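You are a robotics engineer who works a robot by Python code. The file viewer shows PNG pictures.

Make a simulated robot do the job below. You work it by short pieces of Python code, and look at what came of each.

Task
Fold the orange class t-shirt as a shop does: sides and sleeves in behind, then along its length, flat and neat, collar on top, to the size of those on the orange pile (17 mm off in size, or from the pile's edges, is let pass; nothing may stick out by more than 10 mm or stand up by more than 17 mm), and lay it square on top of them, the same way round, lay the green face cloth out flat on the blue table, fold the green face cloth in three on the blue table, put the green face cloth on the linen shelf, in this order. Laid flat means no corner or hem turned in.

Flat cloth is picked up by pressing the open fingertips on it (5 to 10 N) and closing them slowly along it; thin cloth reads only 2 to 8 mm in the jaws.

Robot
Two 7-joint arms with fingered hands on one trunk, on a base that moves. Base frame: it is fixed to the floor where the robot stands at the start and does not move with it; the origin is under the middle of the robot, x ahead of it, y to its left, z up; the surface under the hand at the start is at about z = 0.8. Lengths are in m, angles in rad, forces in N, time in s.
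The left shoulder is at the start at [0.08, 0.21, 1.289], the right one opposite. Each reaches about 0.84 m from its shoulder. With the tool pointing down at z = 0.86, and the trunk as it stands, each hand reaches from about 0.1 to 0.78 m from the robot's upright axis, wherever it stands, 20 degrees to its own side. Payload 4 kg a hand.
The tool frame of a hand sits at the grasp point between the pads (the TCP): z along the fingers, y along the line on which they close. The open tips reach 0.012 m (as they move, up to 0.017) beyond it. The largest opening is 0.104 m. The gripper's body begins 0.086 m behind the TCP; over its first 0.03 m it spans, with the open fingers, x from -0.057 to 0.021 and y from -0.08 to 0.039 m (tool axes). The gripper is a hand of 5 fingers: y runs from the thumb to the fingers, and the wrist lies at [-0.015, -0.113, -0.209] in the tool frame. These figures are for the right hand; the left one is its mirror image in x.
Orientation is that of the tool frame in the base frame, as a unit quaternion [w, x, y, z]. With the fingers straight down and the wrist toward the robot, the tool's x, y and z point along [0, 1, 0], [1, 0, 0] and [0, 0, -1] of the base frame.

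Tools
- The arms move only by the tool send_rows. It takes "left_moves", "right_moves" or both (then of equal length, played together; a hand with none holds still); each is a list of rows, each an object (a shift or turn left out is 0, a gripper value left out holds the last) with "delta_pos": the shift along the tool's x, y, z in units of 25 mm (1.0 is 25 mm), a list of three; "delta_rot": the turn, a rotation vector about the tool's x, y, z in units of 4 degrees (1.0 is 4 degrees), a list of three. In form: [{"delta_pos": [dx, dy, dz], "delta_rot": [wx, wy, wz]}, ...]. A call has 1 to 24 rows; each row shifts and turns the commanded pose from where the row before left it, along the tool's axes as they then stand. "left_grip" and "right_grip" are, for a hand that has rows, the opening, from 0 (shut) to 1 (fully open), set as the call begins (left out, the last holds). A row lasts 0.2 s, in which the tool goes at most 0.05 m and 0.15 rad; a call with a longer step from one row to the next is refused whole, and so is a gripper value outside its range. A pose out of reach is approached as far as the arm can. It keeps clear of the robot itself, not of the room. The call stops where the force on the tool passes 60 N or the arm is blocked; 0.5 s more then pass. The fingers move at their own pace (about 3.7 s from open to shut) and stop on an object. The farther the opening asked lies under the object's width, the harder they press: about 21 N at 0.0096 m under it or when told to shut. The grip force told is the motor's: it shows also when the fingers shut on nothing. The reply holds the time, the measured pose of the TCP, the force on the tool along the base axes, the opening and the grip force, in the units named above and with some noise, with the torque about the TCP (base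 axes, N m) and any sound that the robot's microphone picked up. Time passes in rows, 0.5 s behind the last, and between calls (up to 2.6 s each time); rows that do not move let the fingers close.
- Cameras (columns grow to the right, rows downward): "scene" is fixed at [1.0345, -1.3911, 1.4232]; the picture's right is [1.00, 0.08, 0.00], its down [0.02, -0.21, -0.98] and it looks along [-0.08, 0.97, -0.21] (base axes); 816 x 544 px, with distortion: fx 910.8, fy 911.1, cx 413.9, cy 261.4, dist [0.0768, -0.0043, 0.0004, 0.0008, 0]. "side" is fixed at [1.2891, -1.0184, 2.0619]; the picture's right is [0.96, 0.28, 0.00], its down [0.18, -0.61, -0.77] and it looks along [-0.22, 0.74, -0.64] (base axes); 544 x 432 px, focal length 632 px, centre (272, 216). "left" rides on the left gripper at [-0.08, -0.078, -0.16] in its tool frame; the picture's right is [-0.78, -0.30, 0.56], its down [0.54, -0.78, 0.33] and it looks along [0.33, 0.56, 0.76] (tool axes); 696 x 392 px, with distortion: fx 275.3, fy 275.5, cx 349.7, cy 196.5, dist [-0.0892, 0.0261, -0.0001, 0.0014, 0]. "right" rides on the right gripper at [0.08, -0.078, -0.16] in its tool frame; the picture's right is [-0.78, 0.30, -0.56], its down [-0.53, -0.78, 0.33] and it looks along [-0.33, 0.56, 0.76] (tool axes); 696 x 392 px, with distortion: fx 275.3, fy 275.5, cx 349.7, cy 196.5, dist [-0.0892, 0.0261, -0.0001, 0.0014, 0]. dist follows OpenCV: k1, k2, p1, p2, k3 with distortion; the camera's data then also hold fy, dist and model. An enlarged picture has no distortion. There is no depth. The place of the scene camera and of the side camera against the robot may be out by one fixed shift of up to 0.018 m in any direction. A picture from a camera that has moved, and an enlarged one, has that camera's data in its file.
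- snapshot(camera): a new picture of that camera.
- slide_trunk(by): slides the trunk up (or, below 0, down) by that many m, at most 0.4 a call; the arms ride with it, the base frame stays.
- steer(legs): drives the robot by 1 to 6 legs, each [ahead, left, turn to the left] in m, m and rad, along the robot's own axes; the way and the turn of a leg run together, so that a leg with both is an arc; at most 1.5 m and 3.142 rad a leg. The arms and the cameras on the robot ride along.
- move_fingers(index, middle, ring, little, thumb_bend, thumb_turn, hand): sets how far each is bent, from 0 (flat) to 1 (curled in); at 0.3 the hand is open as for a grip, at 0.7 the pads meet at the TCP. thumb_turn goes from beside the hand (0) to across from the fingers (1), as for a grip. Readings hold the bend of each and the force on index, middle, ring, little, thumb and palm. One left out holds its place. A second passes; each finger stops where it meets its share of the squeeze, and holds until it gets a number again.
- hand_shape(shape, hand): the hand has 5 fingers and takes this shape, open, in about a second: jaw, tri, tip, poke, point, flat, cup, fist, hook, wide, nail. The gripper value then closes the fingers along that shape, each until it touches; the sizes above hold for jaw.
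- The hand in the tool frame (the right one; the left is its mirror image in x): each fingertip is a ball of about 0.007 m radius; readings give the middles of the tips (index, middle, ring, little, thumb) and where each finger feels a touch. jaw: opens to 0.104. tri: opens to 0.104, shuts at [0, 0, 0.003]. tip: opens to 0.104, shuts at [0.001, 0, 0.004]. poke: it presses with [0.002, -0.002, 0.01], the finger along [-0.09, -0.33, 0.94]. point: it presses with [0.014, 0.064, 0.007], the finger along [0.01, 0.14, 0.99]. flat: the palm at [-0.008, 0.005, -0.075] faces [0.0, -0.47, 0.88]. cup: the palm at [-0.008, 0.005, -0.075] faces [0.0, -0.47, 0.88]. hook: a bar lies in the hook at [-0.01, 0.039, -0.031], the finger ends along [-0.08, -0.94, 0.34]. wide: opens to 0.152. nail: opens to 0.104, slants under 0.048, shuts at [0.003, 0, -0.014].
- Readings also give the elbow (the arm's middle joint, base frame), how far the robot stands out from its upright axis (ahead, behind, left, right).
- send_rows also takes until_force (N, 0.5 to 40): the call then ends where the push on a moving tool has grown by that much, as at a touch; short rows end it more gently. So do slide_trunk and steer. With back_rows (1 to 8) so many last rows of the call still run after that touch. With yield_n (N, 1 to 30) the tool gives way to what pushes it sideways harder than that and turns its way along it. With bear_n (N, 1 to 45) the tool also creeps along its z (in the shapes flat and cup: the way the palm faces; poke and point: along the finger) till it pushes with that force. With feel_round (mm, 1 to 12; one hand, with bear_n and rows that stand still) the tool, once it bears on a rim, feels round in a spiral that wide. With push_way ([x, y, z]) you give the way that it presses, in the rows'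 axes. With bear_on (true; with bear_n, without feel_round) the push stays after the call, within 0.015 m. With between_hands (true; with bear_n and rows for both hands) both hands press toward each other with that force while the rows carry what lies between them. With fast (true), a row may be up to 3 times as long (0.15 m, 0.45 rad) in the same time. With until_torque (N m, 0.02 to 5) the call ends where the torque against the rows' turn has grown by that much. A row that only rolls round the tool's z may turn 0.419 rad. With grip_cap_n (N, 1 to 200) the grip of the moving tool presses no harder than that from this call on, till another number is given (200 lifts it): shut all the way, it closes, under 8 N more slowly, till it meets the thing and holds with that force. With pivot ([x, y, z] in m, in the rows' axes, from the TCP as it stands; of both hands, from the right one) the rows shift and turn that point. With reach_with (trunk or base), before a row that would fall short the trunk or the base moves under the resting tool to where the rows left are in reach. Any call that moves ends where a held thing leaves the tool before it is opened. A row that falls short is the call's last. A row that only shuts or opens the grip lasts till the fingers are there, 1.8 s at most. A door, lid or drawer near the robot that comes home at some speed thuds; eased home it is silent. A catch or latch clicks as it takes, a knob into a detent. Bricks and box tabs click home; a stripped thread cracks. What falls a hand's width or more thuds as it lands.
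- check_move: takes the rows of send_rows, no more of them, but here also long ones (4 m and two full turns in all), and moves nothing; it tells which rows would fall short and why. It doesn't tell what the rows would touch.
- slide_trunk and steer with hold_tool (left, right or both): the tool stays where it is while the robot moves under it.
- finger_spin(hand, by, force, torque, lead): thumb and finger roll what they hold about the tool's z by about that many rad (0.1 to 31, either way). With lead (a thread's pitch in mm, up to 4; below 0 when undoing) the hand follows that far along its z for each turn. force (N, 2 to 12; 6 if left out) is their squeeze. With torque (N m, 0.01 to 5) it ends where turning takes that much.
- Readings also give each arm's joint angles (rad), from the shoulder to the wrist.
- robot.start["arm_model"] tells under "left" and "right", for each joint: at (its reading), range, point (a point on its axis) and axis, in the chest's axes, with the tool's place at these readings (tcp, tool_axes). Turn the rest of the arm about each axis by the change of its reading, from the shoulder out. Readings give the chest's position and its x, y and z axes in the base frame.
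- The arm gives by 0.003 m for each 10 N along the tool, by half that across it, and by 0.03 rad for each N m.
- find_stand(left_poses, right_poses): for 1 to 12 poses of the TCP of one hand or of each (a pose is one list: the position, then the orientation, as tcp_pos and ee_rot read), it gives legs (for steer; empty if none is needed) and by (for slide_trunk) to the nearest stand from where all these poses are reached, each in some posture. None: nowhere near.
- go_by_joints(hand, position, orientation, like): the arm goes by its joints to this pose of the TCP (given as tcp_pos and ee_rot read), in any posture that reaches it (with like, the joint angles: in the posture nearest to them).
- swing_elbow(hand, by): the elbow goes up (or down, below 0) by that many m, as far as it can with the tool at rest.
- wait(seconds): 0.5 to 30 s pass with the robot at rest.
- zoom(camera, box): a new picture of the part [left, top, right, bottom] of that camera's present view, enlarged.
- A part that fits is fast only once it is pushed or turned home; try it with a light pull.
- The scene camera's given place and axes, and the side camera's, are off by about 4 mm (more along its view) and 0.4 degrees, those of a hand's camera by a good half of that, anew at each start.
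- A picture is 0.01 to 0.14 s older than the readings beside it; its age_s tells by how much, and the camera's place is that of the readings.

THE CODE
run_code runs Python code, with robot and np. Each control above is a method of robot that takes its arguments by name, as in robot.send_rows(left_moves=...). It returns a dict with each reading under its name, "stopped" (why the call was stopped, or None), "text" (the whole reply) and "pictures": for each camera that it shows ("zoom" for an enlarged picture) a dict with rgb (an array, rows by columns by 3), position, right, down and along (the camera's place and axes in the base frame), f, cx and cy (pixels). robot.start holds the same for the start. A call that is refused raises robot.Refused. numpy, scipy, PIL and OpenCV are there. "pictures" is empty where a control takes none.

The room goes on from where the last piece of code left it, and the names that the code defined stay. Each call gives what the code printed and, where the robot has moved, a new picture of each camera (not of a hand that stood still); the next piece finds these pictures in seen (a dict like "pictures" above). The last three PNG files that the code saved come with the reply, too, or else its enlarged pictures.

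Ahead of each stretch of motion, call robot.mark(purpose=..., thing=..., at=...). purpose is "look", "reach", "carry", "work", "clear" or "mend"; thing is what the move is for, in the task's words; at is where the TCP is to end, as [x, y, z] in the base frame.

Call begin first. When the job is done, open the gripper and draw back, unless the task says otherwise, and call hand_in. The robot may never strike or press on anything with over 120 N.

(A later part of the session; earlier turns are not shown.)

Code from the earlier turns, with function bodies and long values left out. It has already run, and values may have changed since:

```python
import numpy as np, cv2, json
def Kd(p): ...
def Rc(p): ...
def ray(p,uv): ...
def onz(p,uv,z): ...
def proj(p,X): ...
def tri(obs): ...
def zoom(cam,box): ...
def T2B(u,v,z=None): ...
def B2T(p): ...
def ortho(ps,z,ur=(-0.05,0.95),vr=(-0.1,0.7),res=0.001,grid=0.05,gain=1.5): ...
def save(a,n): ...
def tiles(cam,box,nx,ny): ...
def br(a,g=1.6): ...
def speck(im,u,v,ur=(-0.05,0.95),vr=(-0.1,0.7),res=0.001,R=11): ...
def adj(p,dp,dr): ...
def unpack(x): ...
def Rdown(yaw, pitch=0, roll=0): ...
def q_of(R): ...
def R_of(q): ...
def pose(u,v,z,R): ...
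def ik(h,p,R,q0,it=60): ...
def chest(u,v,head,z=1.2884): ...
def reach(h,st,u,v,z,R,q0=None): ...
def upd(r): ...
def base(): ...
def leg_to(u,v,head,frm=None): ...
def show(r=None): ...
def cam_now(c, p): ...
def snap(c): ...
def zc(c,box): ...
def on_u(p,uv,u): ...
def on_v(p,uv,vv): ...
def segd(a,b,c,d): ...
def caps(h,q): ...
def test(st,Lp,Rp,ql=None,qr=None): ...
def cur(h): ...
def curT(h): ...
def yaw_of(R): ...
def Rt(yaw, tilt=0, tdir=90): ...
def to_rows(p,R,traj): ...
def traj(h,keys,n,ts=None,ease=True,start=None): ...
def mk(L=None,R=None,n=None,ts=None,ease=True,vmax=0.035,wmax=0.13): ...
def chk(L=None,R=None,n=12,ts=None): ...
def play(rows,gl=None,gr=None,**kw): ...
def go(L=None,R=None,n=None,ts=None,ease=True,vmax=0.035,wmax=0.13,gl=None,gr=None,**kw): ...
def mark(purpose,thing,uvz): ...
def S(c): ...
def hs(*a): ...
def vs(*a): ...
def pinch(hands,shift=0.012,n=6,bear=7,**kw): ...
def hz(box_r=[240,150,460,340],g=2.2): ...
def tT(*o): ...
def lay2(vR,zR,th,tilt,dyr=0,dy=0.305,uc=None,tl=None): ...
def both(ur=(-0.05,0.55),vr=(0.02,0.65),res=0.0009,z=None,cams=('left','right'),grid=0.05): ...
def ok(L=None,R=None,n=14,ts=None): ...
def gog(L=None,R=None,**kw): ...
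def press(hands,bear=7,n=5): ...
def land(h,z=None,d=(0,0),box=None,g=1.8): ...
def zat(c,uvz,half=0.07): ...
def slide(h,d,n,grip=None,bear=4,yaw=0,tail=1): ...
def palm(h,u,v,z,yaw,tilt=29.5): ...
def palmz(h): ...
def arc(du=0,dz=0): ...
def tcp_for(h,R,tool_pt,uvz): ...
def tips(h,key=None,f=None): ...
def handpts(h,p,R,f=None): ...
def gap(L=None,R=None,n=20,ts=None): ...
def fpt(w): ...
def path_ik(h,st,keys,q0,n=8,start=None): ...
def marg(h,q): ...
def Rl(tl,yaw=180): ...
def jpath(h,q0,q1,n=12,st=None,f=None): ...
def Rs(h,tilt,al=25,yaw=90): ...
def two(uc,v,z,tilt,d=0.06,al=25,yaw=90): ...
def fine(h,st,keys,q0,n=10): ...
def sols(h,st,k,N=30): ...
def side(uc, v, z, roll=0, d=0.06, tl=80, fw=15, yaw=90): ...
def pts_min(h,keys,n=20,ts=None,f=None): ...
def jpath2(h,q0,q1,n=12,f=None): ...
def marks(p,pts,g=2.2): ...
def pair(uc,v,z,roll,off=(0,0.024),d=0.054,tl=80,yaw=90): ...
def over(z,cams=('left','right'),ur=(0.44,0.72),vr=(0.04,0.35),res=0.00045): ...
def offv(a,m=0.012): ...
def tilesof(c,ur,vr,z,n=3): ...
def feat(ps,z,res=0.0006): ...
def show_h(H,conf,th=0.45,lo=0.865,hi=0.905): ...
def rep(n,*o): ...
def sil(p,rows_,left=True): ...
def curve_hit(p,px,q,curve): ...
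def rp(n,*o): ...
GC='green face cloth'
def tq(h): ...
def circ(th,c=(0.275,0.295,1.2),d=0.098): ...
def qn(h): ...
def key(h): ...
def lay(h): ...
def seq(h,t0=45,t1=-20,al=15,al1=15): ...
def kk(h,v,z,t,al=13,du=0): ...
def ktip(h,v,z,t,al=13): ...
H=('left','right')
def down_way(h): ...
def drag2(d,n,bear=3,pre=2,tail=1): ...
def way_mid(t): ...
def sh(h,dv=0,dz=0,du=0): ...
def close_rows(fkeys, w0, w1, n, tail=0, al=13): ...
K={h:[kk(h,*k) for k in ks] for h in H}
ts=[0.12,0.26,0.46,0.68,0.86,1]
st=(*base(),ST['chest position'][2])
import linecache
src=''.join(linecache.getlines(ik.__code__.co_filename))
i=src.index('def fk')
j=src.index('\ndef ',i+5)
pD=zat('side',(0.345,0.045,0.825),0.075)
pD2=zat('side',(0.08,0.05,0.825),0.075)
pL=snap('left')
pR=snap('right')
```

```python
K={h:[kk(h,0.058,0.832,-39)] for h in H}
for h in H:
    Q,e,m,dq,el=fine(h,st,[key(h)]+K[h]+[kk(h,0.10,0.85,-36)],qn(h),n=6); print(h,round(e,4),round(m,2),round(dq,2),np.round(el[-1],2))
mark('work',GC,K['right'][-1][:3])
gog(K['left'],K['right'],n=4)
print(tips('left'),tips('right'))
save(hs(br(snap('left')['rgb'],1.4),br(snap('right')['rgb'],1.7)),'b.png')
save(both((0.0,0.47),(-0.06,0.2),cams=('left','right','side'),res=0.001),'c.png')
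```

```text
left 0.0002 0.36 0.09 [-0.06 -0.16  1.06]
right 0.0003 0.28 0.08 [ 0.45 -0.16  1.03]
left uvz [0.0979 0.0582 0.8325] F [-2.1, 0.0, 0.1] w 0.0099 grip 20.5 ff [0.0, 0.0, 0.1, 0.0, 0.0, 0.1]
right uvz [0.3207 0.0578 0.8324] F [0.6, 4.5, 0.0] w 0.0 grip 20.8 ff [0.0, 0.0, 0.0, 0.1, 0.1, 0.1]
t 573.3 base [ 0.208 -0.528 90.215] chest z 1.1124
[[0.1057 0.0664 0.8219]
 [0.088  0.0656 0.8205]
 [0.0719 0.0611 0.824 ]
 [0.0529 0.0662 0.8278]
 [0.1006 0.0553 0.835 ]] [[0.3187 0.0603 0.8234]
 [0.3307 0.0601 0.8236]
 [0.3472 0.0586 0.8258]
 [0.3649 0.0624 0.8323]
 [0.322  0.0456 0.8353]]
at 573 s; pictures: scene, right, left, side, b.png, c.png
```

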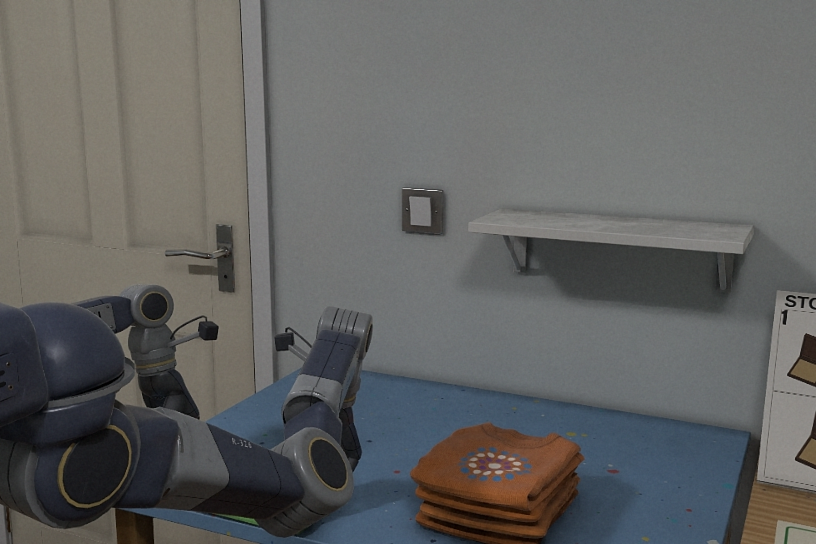

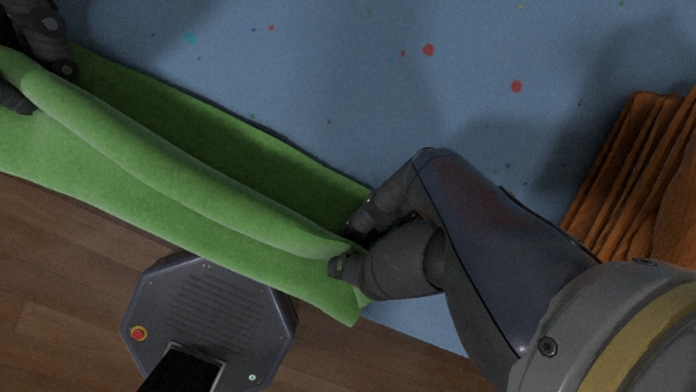

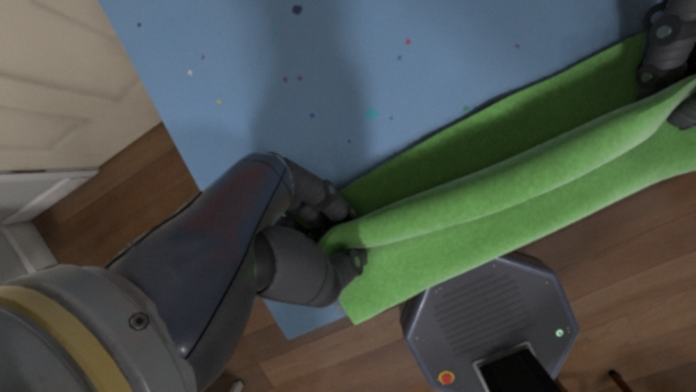

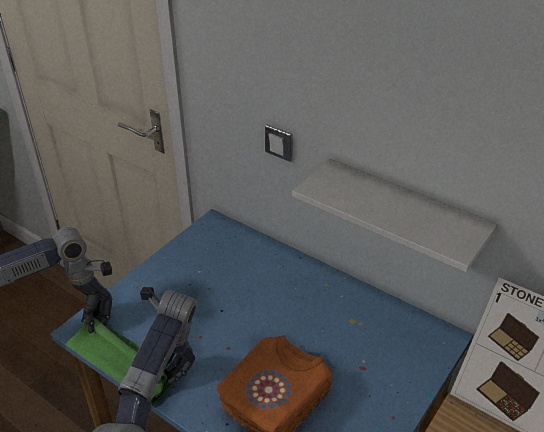

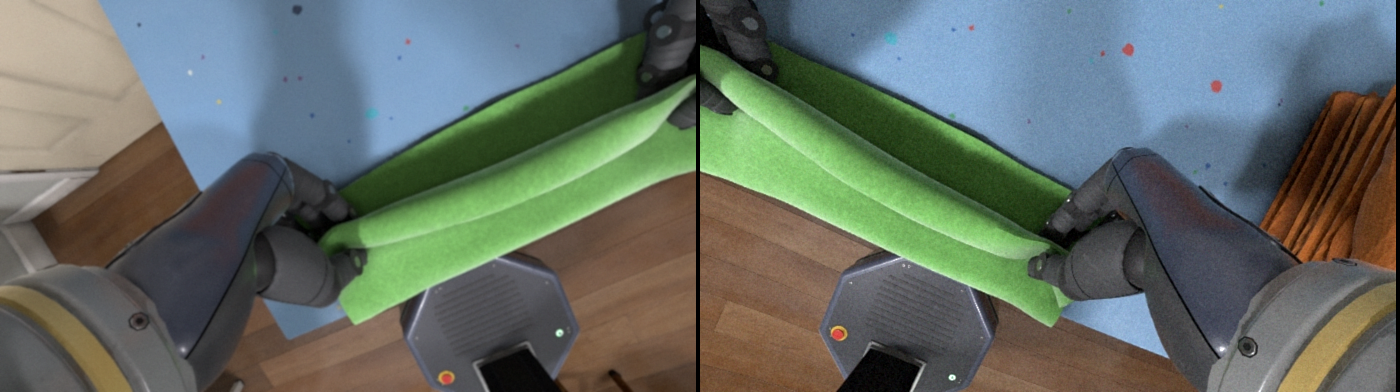

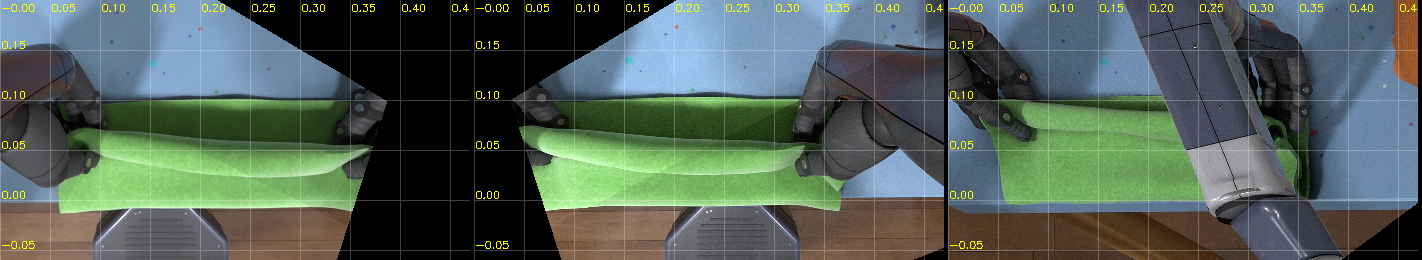

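```python
K={h:[kk(h,0.062,0.839,-39),kk(h,0.074,0.846,-38),kk(h,0.104,0.856,-33),kk(h,0.112,0.885,-20)] for h in H}
mark('clear',GC,K['right'][-1][:3])
r=go(K['left'],K['right'],n=14,ts=[0.14,0.36,0.72,1],ease=False,gl=0.3,gr=0.3); show(r)
save(hs(br(zat('scene',(0.25,0.05,0.81),0.17)['rgb'],1.7),br(zat('side',(0.21,0.05,0.81),0.2)['rgb'],1.6)),'a.png')
save(both((0.0,0.47),(-0.06,0.2),cams=('left','right','side'),res=0.001,z=0.812),'c.png')
```

```text
left uvz [0.0967 0.1122 0.8848] F [-2.5, 1.5, -1.1] w 0.0302 grip 0.1 ff [0.1, 0.1, 0.1, 0.0, 0.0, 0.1]
right uvz [0.3216 0.1123 0.8843] F [0.9, 2.2, 0.0] w 0.0334 grip 0.1 ff [0.0, 0.1, 0.1, 0.0, 0.1, 0.0]
t 576.5 base [ 0.208 -0.528 90.215] chest z 1.1114
at 576 s; pictures: scene, right, left, side, a.png, c.png
```

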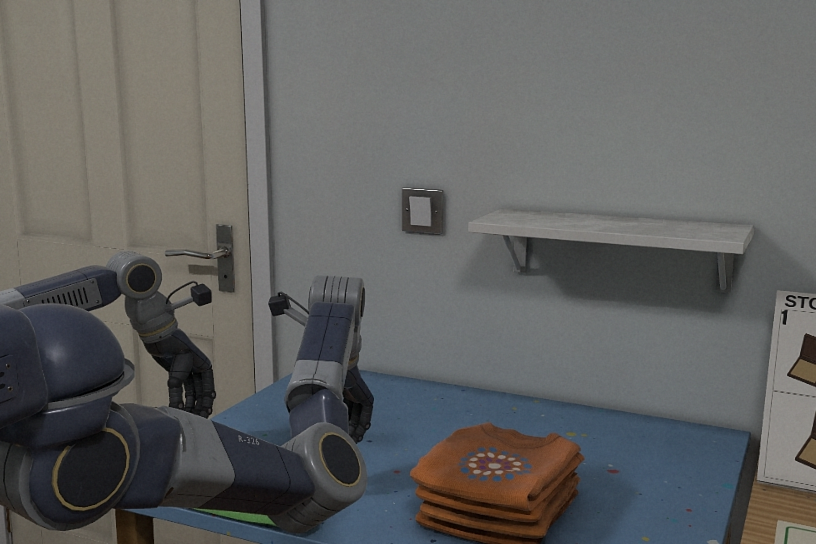

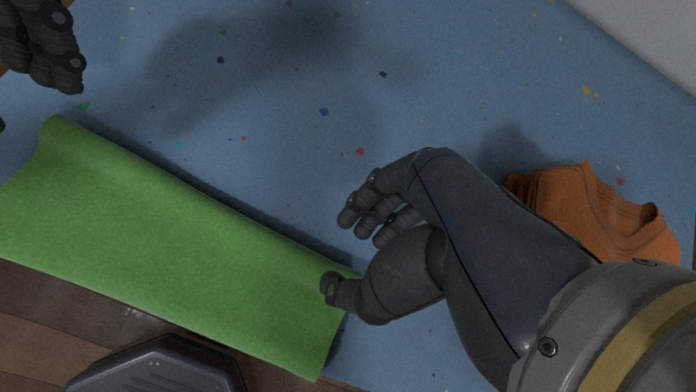

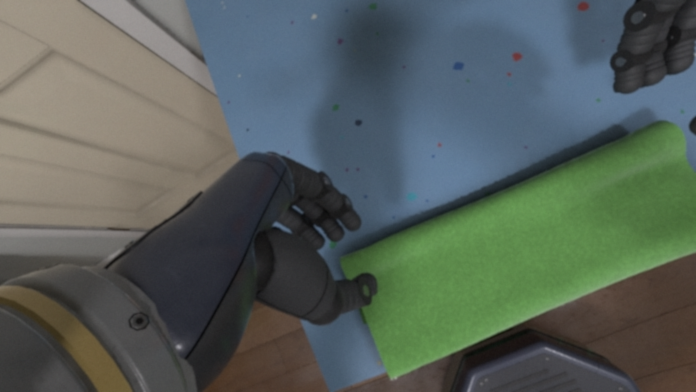

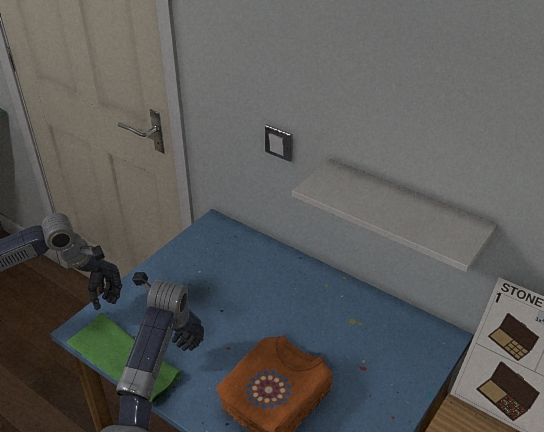

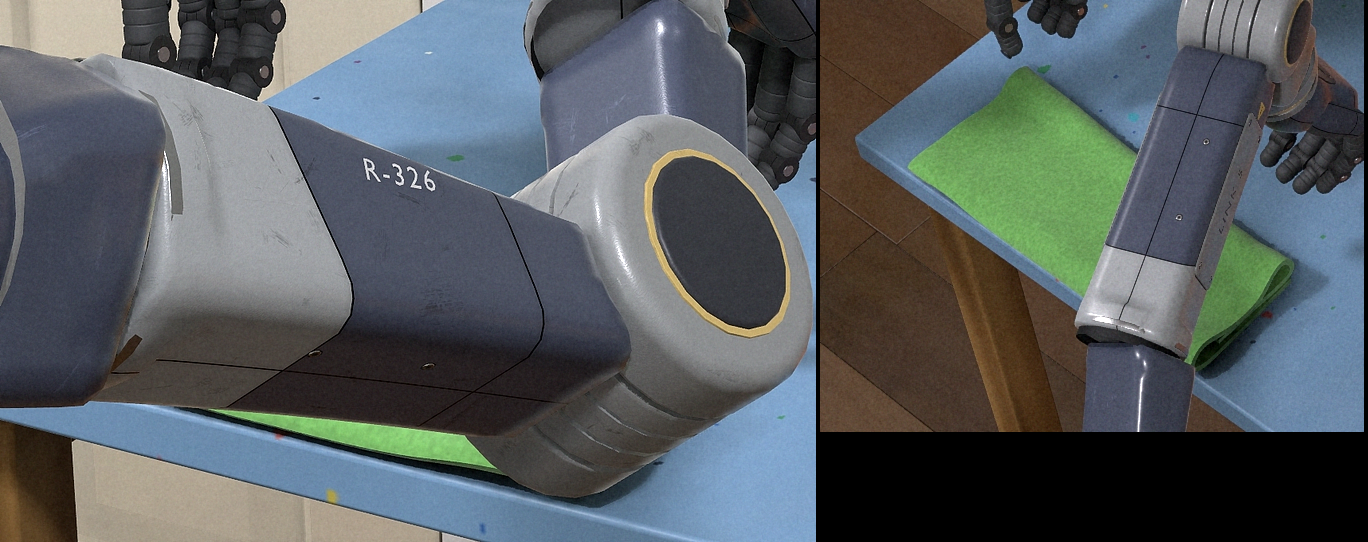

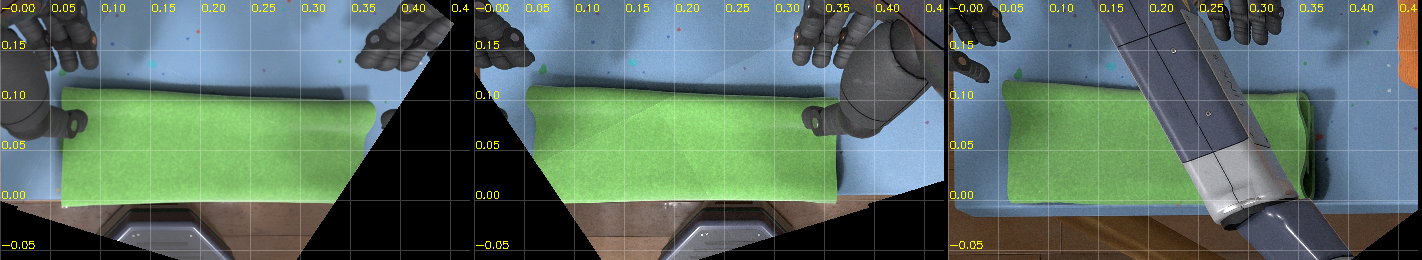

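```python
pD=zat('side',(0.36,0.05,0.81),0.075); pD2=zat('side',(0.075,0.05,0.81),0.085)
save(hs(br(pD['rgb'],2.3),br(pD2['rgb'],2.0)),'a.png')
a=zc('left',[310,225,450,392]); b=zc('right',[0,90,170,290]); c=zc('left',[560,95,696,280]); d=zc('right',[260,245,400,392])
save(hs(br(a['rgb'],1.7),br(b['rgb'],2.1)),'b.png'); save(hs(br(c['rgb'],1.7),br(d['rgb'],2.1)),'c.png')
for p in(a,b,c,d): print(p['rgb'].shape,B2T(np.array(p['position'])))
```

```text
(390, 696, 3) [0.1407 0.0991 1.076 ]
(390, 696, 3) [0.279  0.0991 1.074 ]
(390, 696, 3) [0.1407 0.0991 1.076 ]
(390, 696, 3) [0.279  0.0991 1.074 ]
at 576 s; pictures: a.png, b.png, c.png
```

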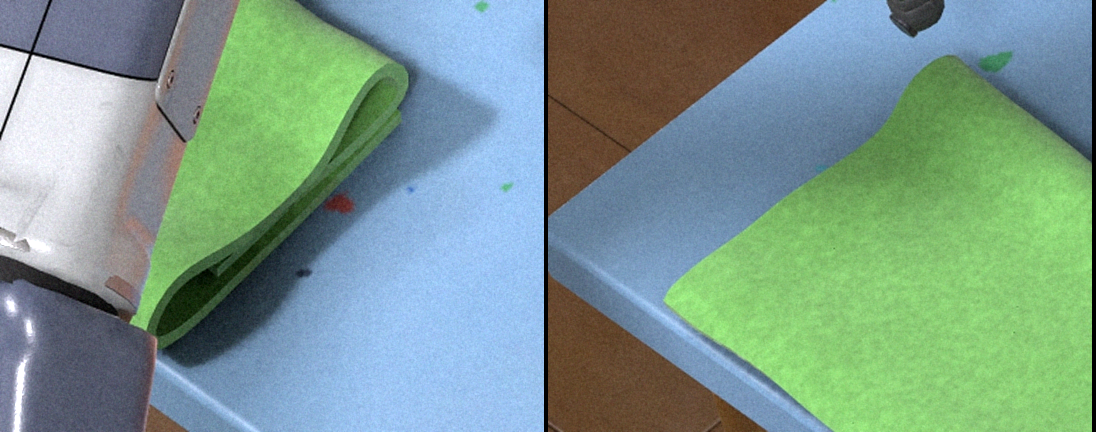

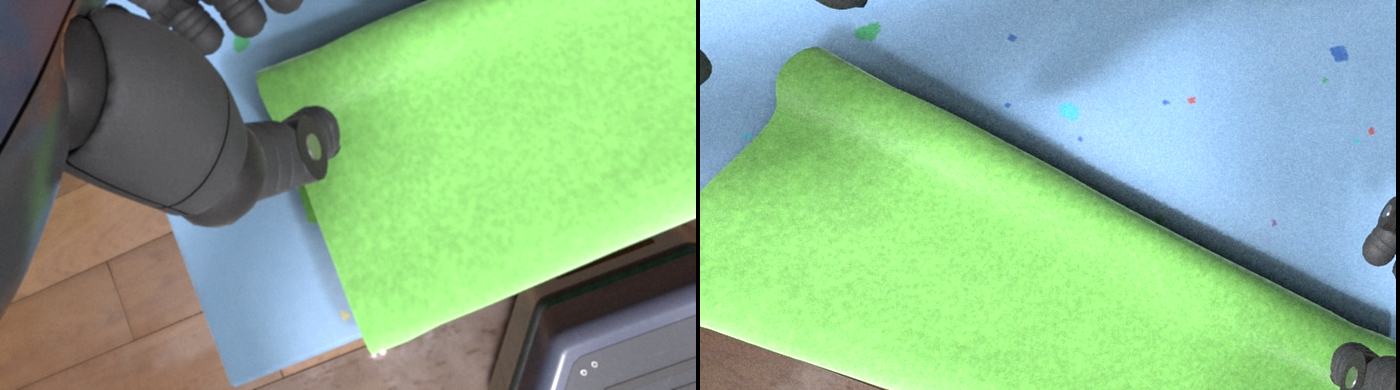

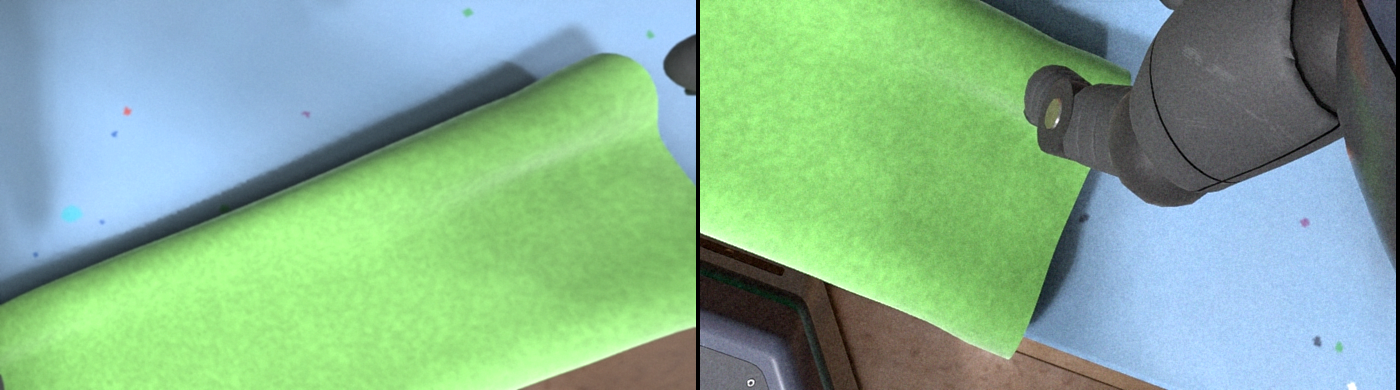

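```python
print('inner flap corner',B2T(onz(a,(312,222),0.808)),'crease 2',B2T(onz(a,(372,354),0.810)),'crease 1',B2T(onz(a,(257,73),0.817)))
f_open=[[-0.0065,0.053,0.0035],[0.011,0.053,0.0037],[0.028,0.054,0.0],[0.043,0.052,-0.016],[0,-0.054,0.002]]
Rp=Rs('left',0.5,6,90)
kp=tcp_for('left',Rp,f_open[4],(0.093,0.017,0.8135)); print(np.round(kp[:3],4)); print(tips('left',kp,f_open))
k_up=(kp[0],kp[1]+0.004,0.856,Rs('left',-2,7,90))
print(gap([k_up,kp],None,n=6))
print(fine('left',st,[key('left'),k_up,kp],qn('left'),n=6)[1:4])
```

```text
inner flap corner [0.0589 0.0468 0.808 ] crease 2 [ 0.0611 -0.0067  0.81  ] crease 1 [0.0651 0.1125 0.817 ]
[0.0928 0.071  0.816 ]
[[0.0996 0.124  0.8136]
 [0.0822 0.124  0.8116]
 [0.0649 0.125  0.8135]
 [0.0484 0.1229 0.8278]
 [0.093  0.017  0.8135]]
[0.141 0.15  0.167 0.175 0.183 0.189]
(np.float64(0.00019035401009402547), np.float64(0.6525704937497632), np.float64(0.11746806668578114))
at 576 s; pictures: none, as the robot has not moved
```

```python
Rp=Rs('left',1.3,5,90)
kp=tcp_for('left',Rp,f_open[4],(0.095,0.017,0.8135))
k_up=(kp[0],kp[1]+0.006,0.862,Rs('left',-3,7,90))
mark('mend',GC,kp[:3])
r=go([k_up,kp],None,n=14,ts=[0.65,1],gl=0.9); show(r)
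print(tips('left'))
def lookL(n='a.png'):
    a=zat('left',(0.08,0.055,0.81),0.09); b=zat('right',(0.09,0.055,0.81),0.1); c=zat('side',(0.085,0.055,0.81),0.09); d=zat('scene',(0.1,0.05,0.81),0.09)
    save(hs(br(a['rgb'],1.6),br(b['rgb'],2.0)),'a.png'); save(hs(br(c['rgb'],2.0),br(d['rgb'],1.8)),'b.png'); return a,b,c,d
a,b,c,d=lookL()
```

```text
left uvz [0.0961 0.071  0.8173] F [0.6, 0.7, 2.1] w 0.0918 grip 0.0 ff [0.0, 0.0, 0.0, 0.0, 0.1, 0.1]
right uvz [0.3214 0.1122 0.8846] F [1.2, 2.7, 0.1] w 0.0334 grip 0.0 ff [0.0, 0.1, 0.0, 0.0, 0.0, 0.0]
t 579.6 base [ 0.208 -0.528 90.215] chest z 1.1118
[[0.1019 0.1252 0.8145]
 [0.0853 0.1256 0.8136]
 [0.068  0.1248 0.8146]
 [0.0512 0.1233 0.8311]
 [0.0961 0.0167 0.8148]]
at 580 s; pictures: scene, left, side, a.png, b.png
```

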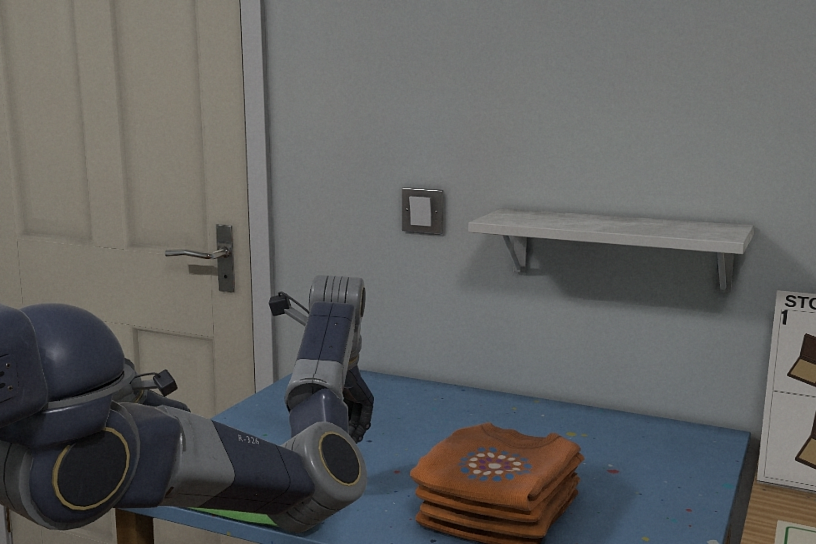

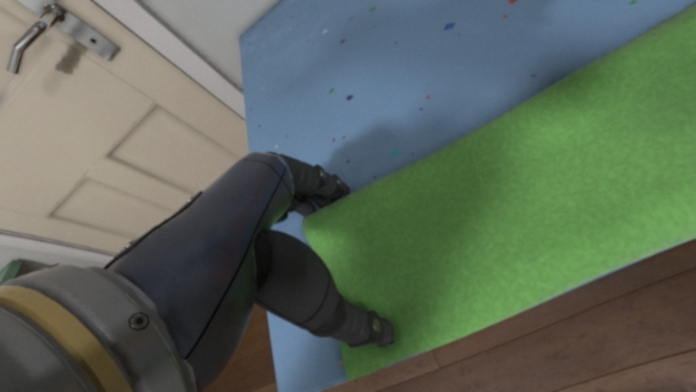

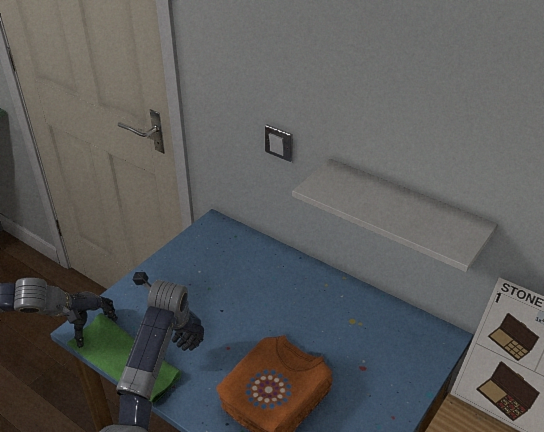

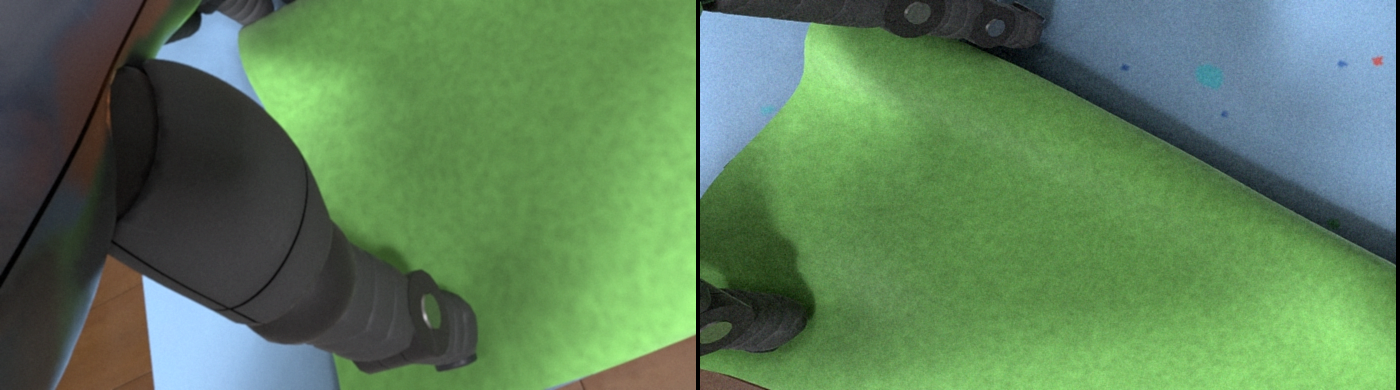

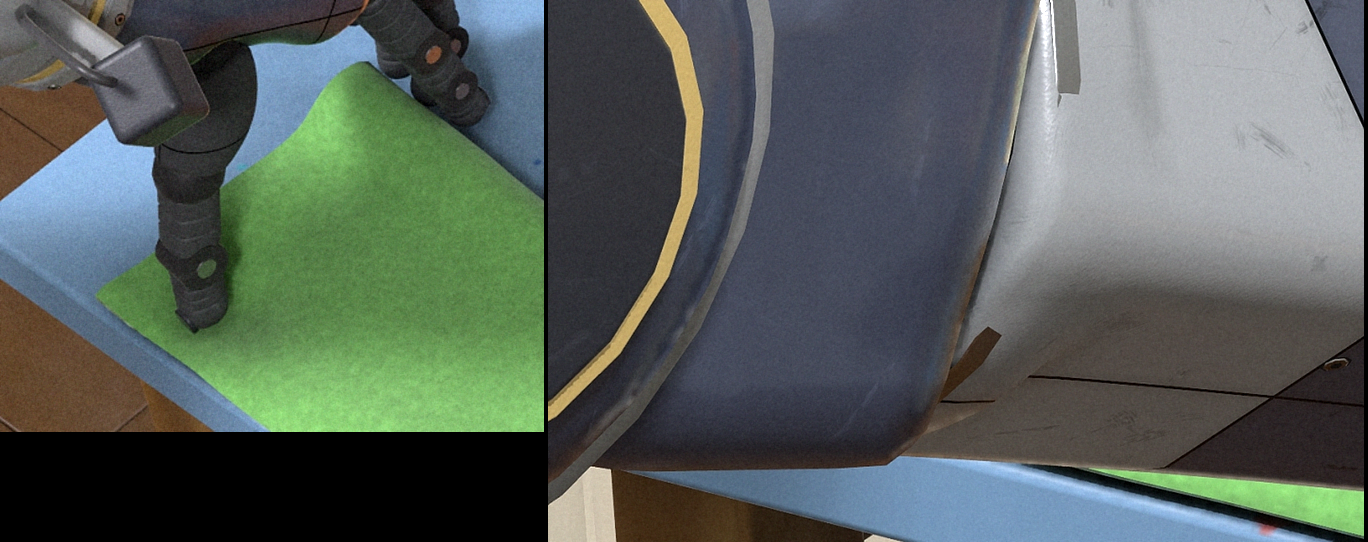

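```python
dl=cur('left')[1].T@np.r_[T2B(0,-0.018)-T2B(0,0),0]/0.025
rows=[{'delta_pos':[float(x) for x in dl*s]} for s in [0.156]*6+[0.064]]
r=upd(robot.send_rows(left_moves=rows,left_grip=0.056/0.104)); show(r); print(tips('left'))
a,b,c,d=lookL()
save(both((0.0,0.4),(-0.05,0.17),cams=('left','right','side'),res=0.0009,z=0.812),'c.png')
```

```text
left uvz [0.0962 0.0529 0.8175] F [0.3, 2.5, 1.3] w 0.0374 grip 1.7 ff [0.0, 0.0, 0.0, 0.0, 0.0, 0.0]
right uvz [0.3215 0.1123 0.8845] F [1.2, 2.6, 0.1] w 0.0334 grip 0.0 ff [0.0, 0.0, 0.1, 0.0, 0.0, 0.0]
t 581.5 base [ 0.209 -0.528 90.215] chest z 1.1118
[[0.1027 0.0771 0.8153]
 [0.0852 0.077  0.8139]
 [0.0695 0.0741 0.8146]
 [0.0527 0.076  0.8265]
 [0.0973 0.0302 0.8154]]
at 582 s; pictures: scene, left, side, a.png, b.png, c.png
```

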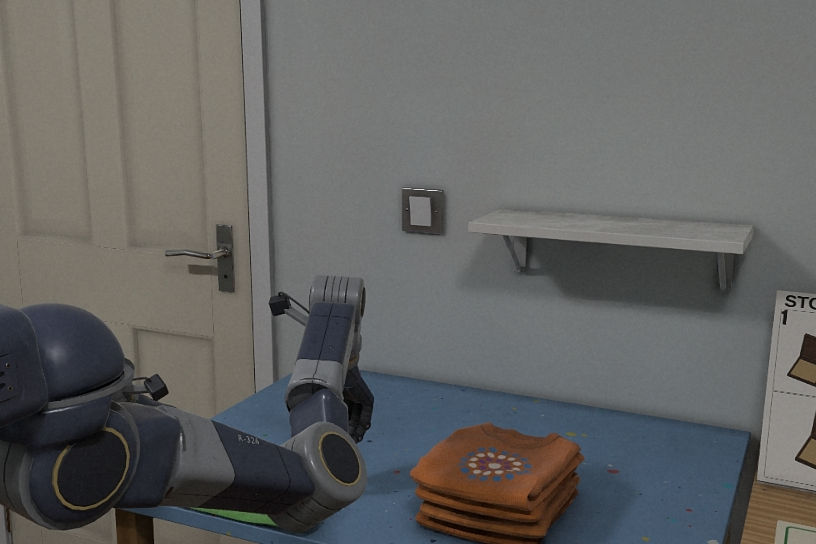

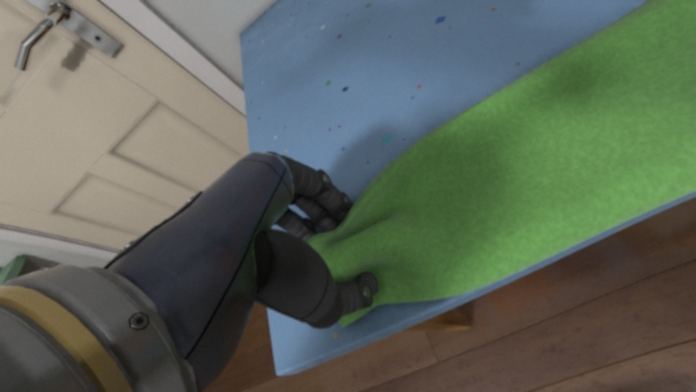

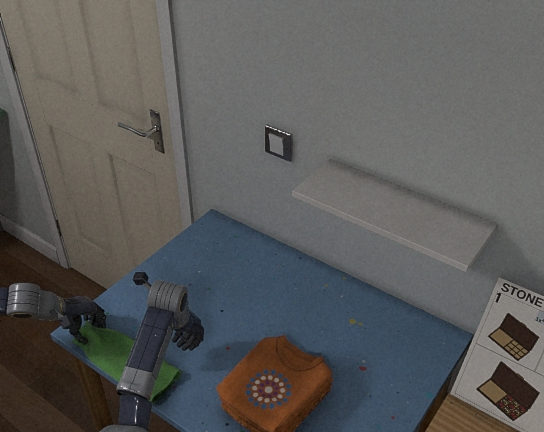

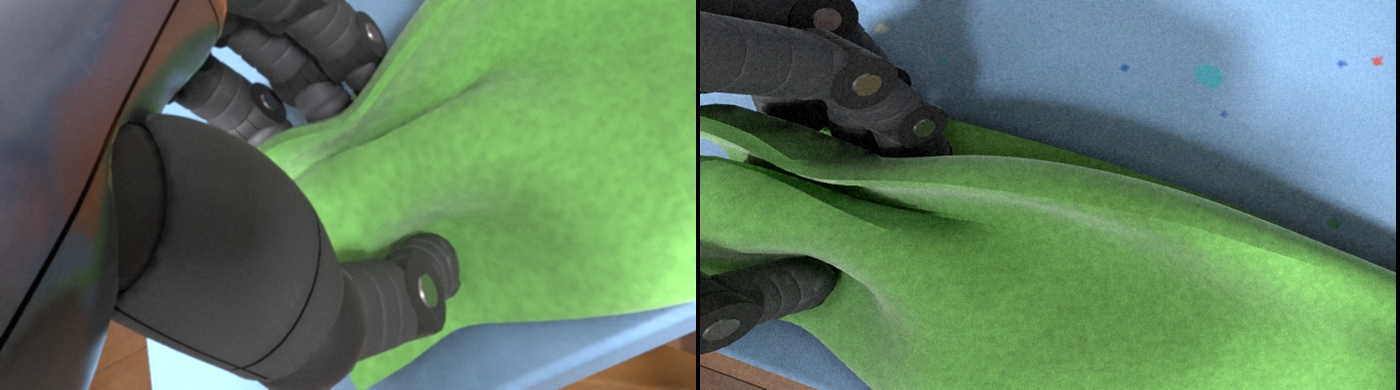

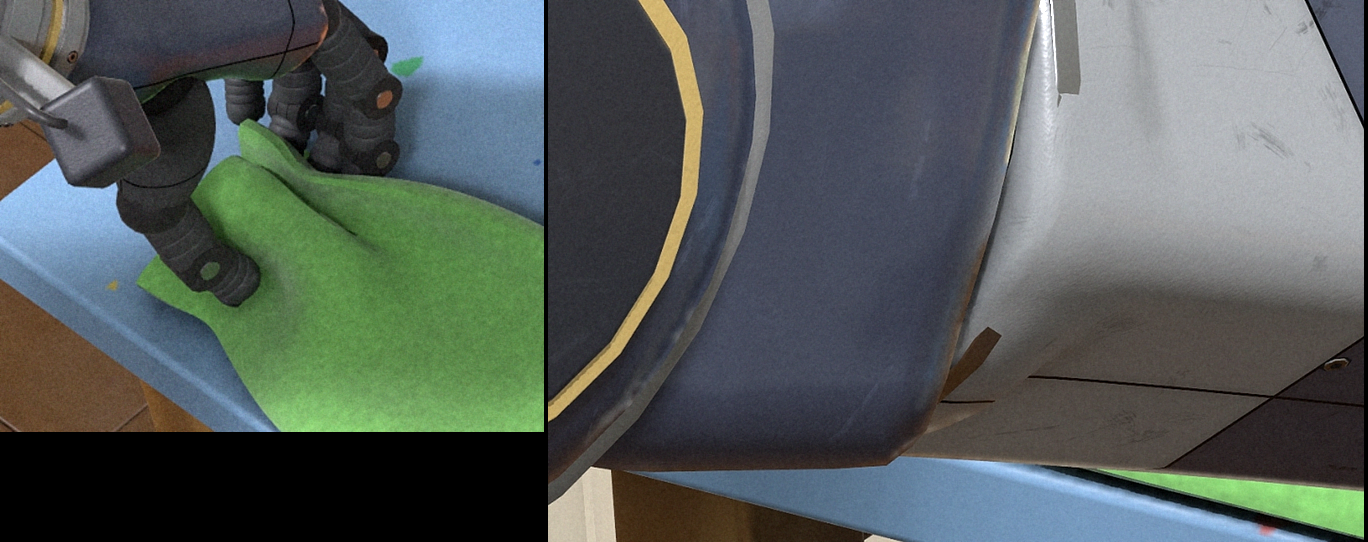

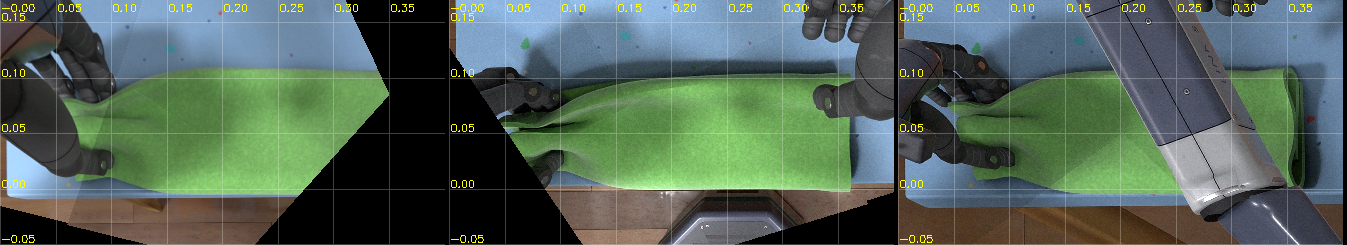

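```python
k=key('left')
r=go([(k[0],0.069,k[2],k[3])],None,n=10,ease=False,gl=0.9); show(r); print(tips('left'))
a,b,c,d=lookL()
save(both((0.0,0.4),(-0.05,0.17),cams=('left','right','side'),res=0.0009,z=0.812),'c.png')
```

```text
left uvz [0.0956 0.0686 0.8177] F [-1.5, -0.6, 3.1] w 0.0934 grip 0.0 ff [0.0, 0.0, 0.0, 0.1, 0.0, 0.1]
right uvz [0.3215 0.1121 0.8844] F [1.3, 2.6, 0.1] w 0.0334 grip 0.0 ff [0.1, 0.0, 0.0, 0.0, 0.1, 0.0]
t 584.1 base [ 0.208 -0.528 90.215] chest z 1.1116
[[0.1013 0.122  0.8156]
 [0.0852 0.1227 0.814 ]
 [0.0671 0.1227 0.8159]
 [0.0504 0.1215 0.8325]
 [0.0961 0.0153 0.8134]]
at 584 s; pictures: scene, left, side, a.png, b.png, c.png
```

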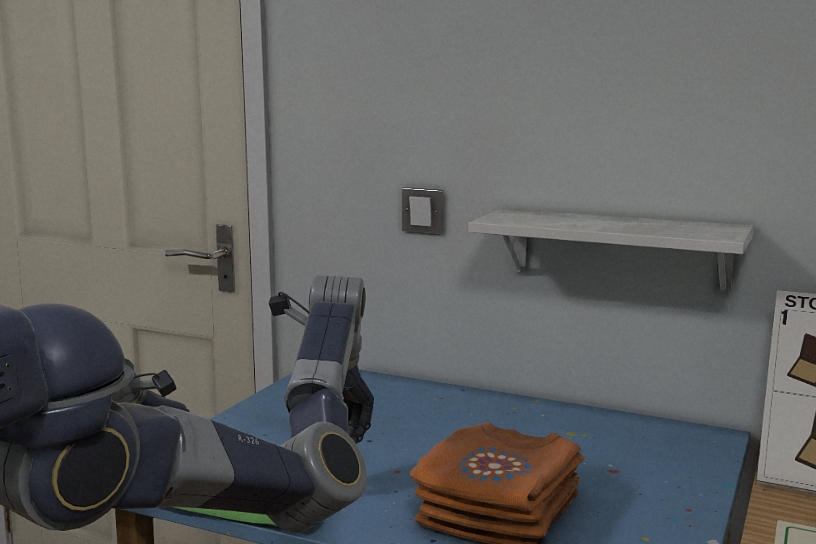

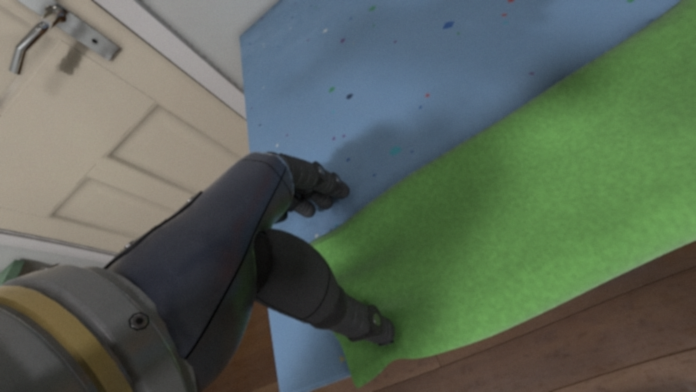

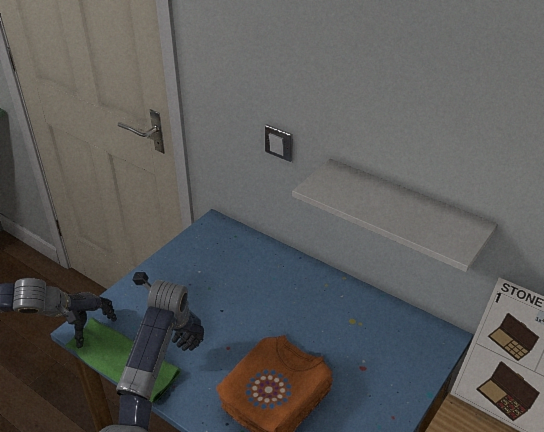

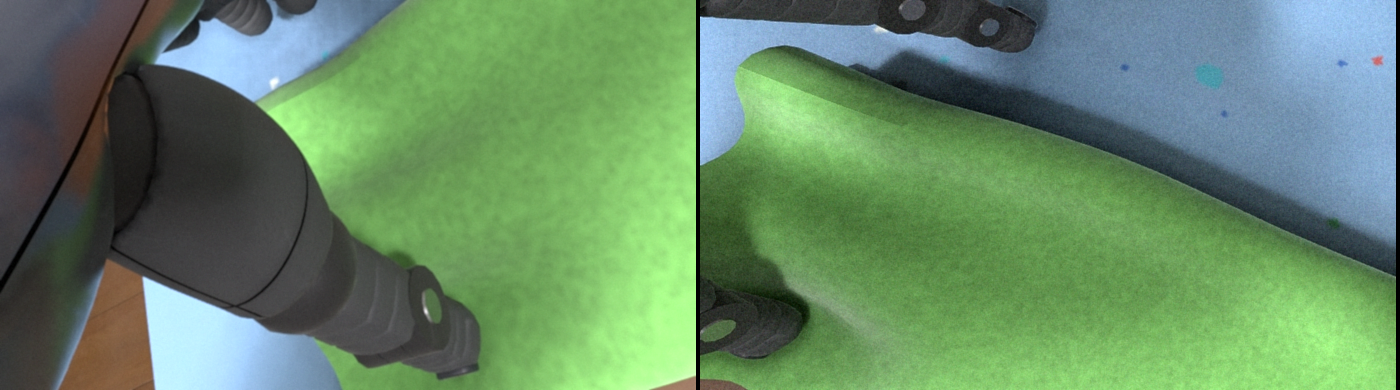

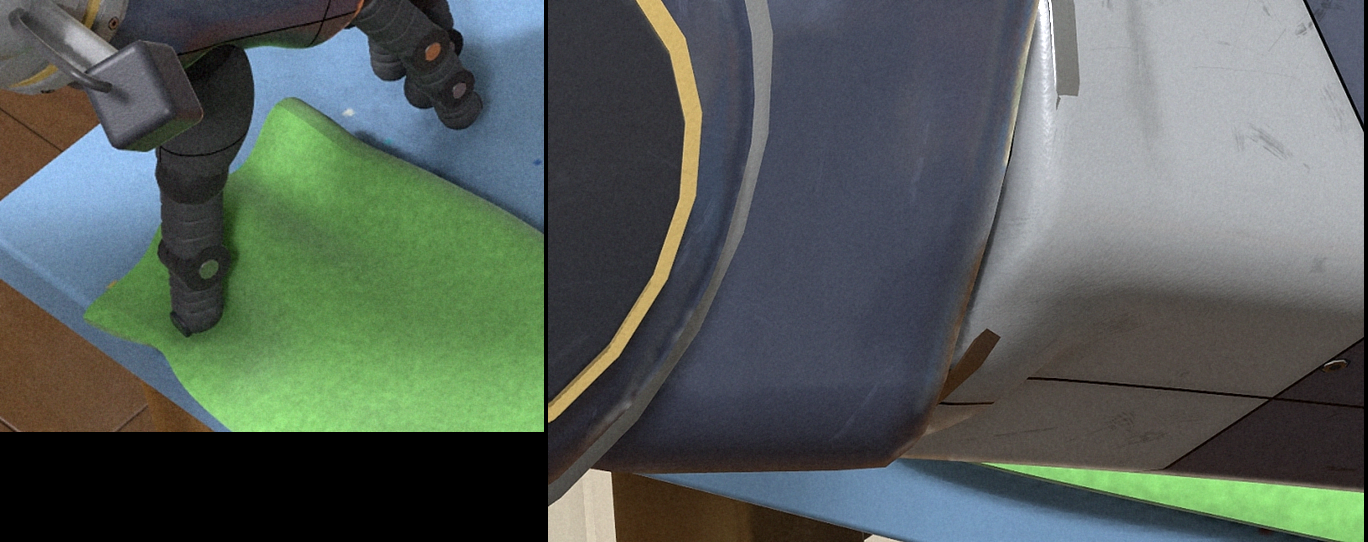

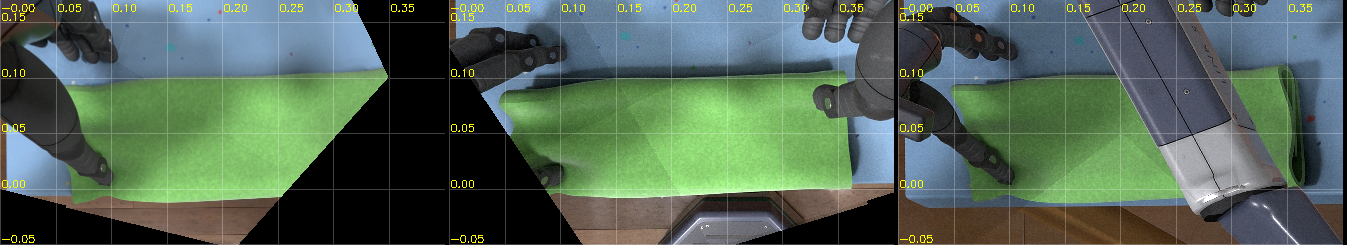

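```python
k=key('left')
Lk=[(k[0]-0.002,k[1],0.845,k[3]),(0.03,0.06,0.885,Rs('left',5,38,90))]
Rk=[kk('right',0.09,0.89,-8),kk('right',0.05,0.885,10)]
print(gap(Lk,Rk,n=6)); 
for h,K_ in(('left',Lk),('right',Rk)): print(fine(h,st,[key(h)]+K_,qn(h),n=6)[1:4])
print(B2T(T2B(*Lk[-1][:3])+Lk[-1][3]@np.array([-0.08,-0.078,-0.16])))
mark('look',GC,Lk[-1][:3])
gog(Lk,Rk,ts=[0.3,1],gr=0.75)
a,b,c,d=lookL()
save(both((0.0,0.4),(-0.05,0.17),cams=('left','right','side'),res=0.0009,z=0.812),'c.png')
```

```text
[0.178 0.162 0.144 0.18  0.239 0.28 ]
(np.float64(0.00017821471546620605), np.float64(0.8276559216925414), np.float64(0.14120485358606372))
(np.float64(0.0001398358391958781), np.float64(0.4501761453385069), np.float64(0.08043337306963694))
[-0.0055 -0.033   1.0529]
left uvz [0.0297 0.0601 0.884 ] F [-2.6, 0.6, -0.6] w 0.0942 grip 0.0 ff [0.0, 0.0, 0.0, 0.1, 0.1, 0.0]
right uvz [0.3208 0.0499 0.8846] F [0.4, 1.5, 0.5] w 0.0765 grip 0.0 ff [0.0, 0.1, 0.1, 0.1, 0.0, 0.0]
t 586.4 base [ 0.208 -0.528 90.215] chest z 1.1117
at 586 s; pictures: scene, right, left, side, a.png, b.png, c.png
```

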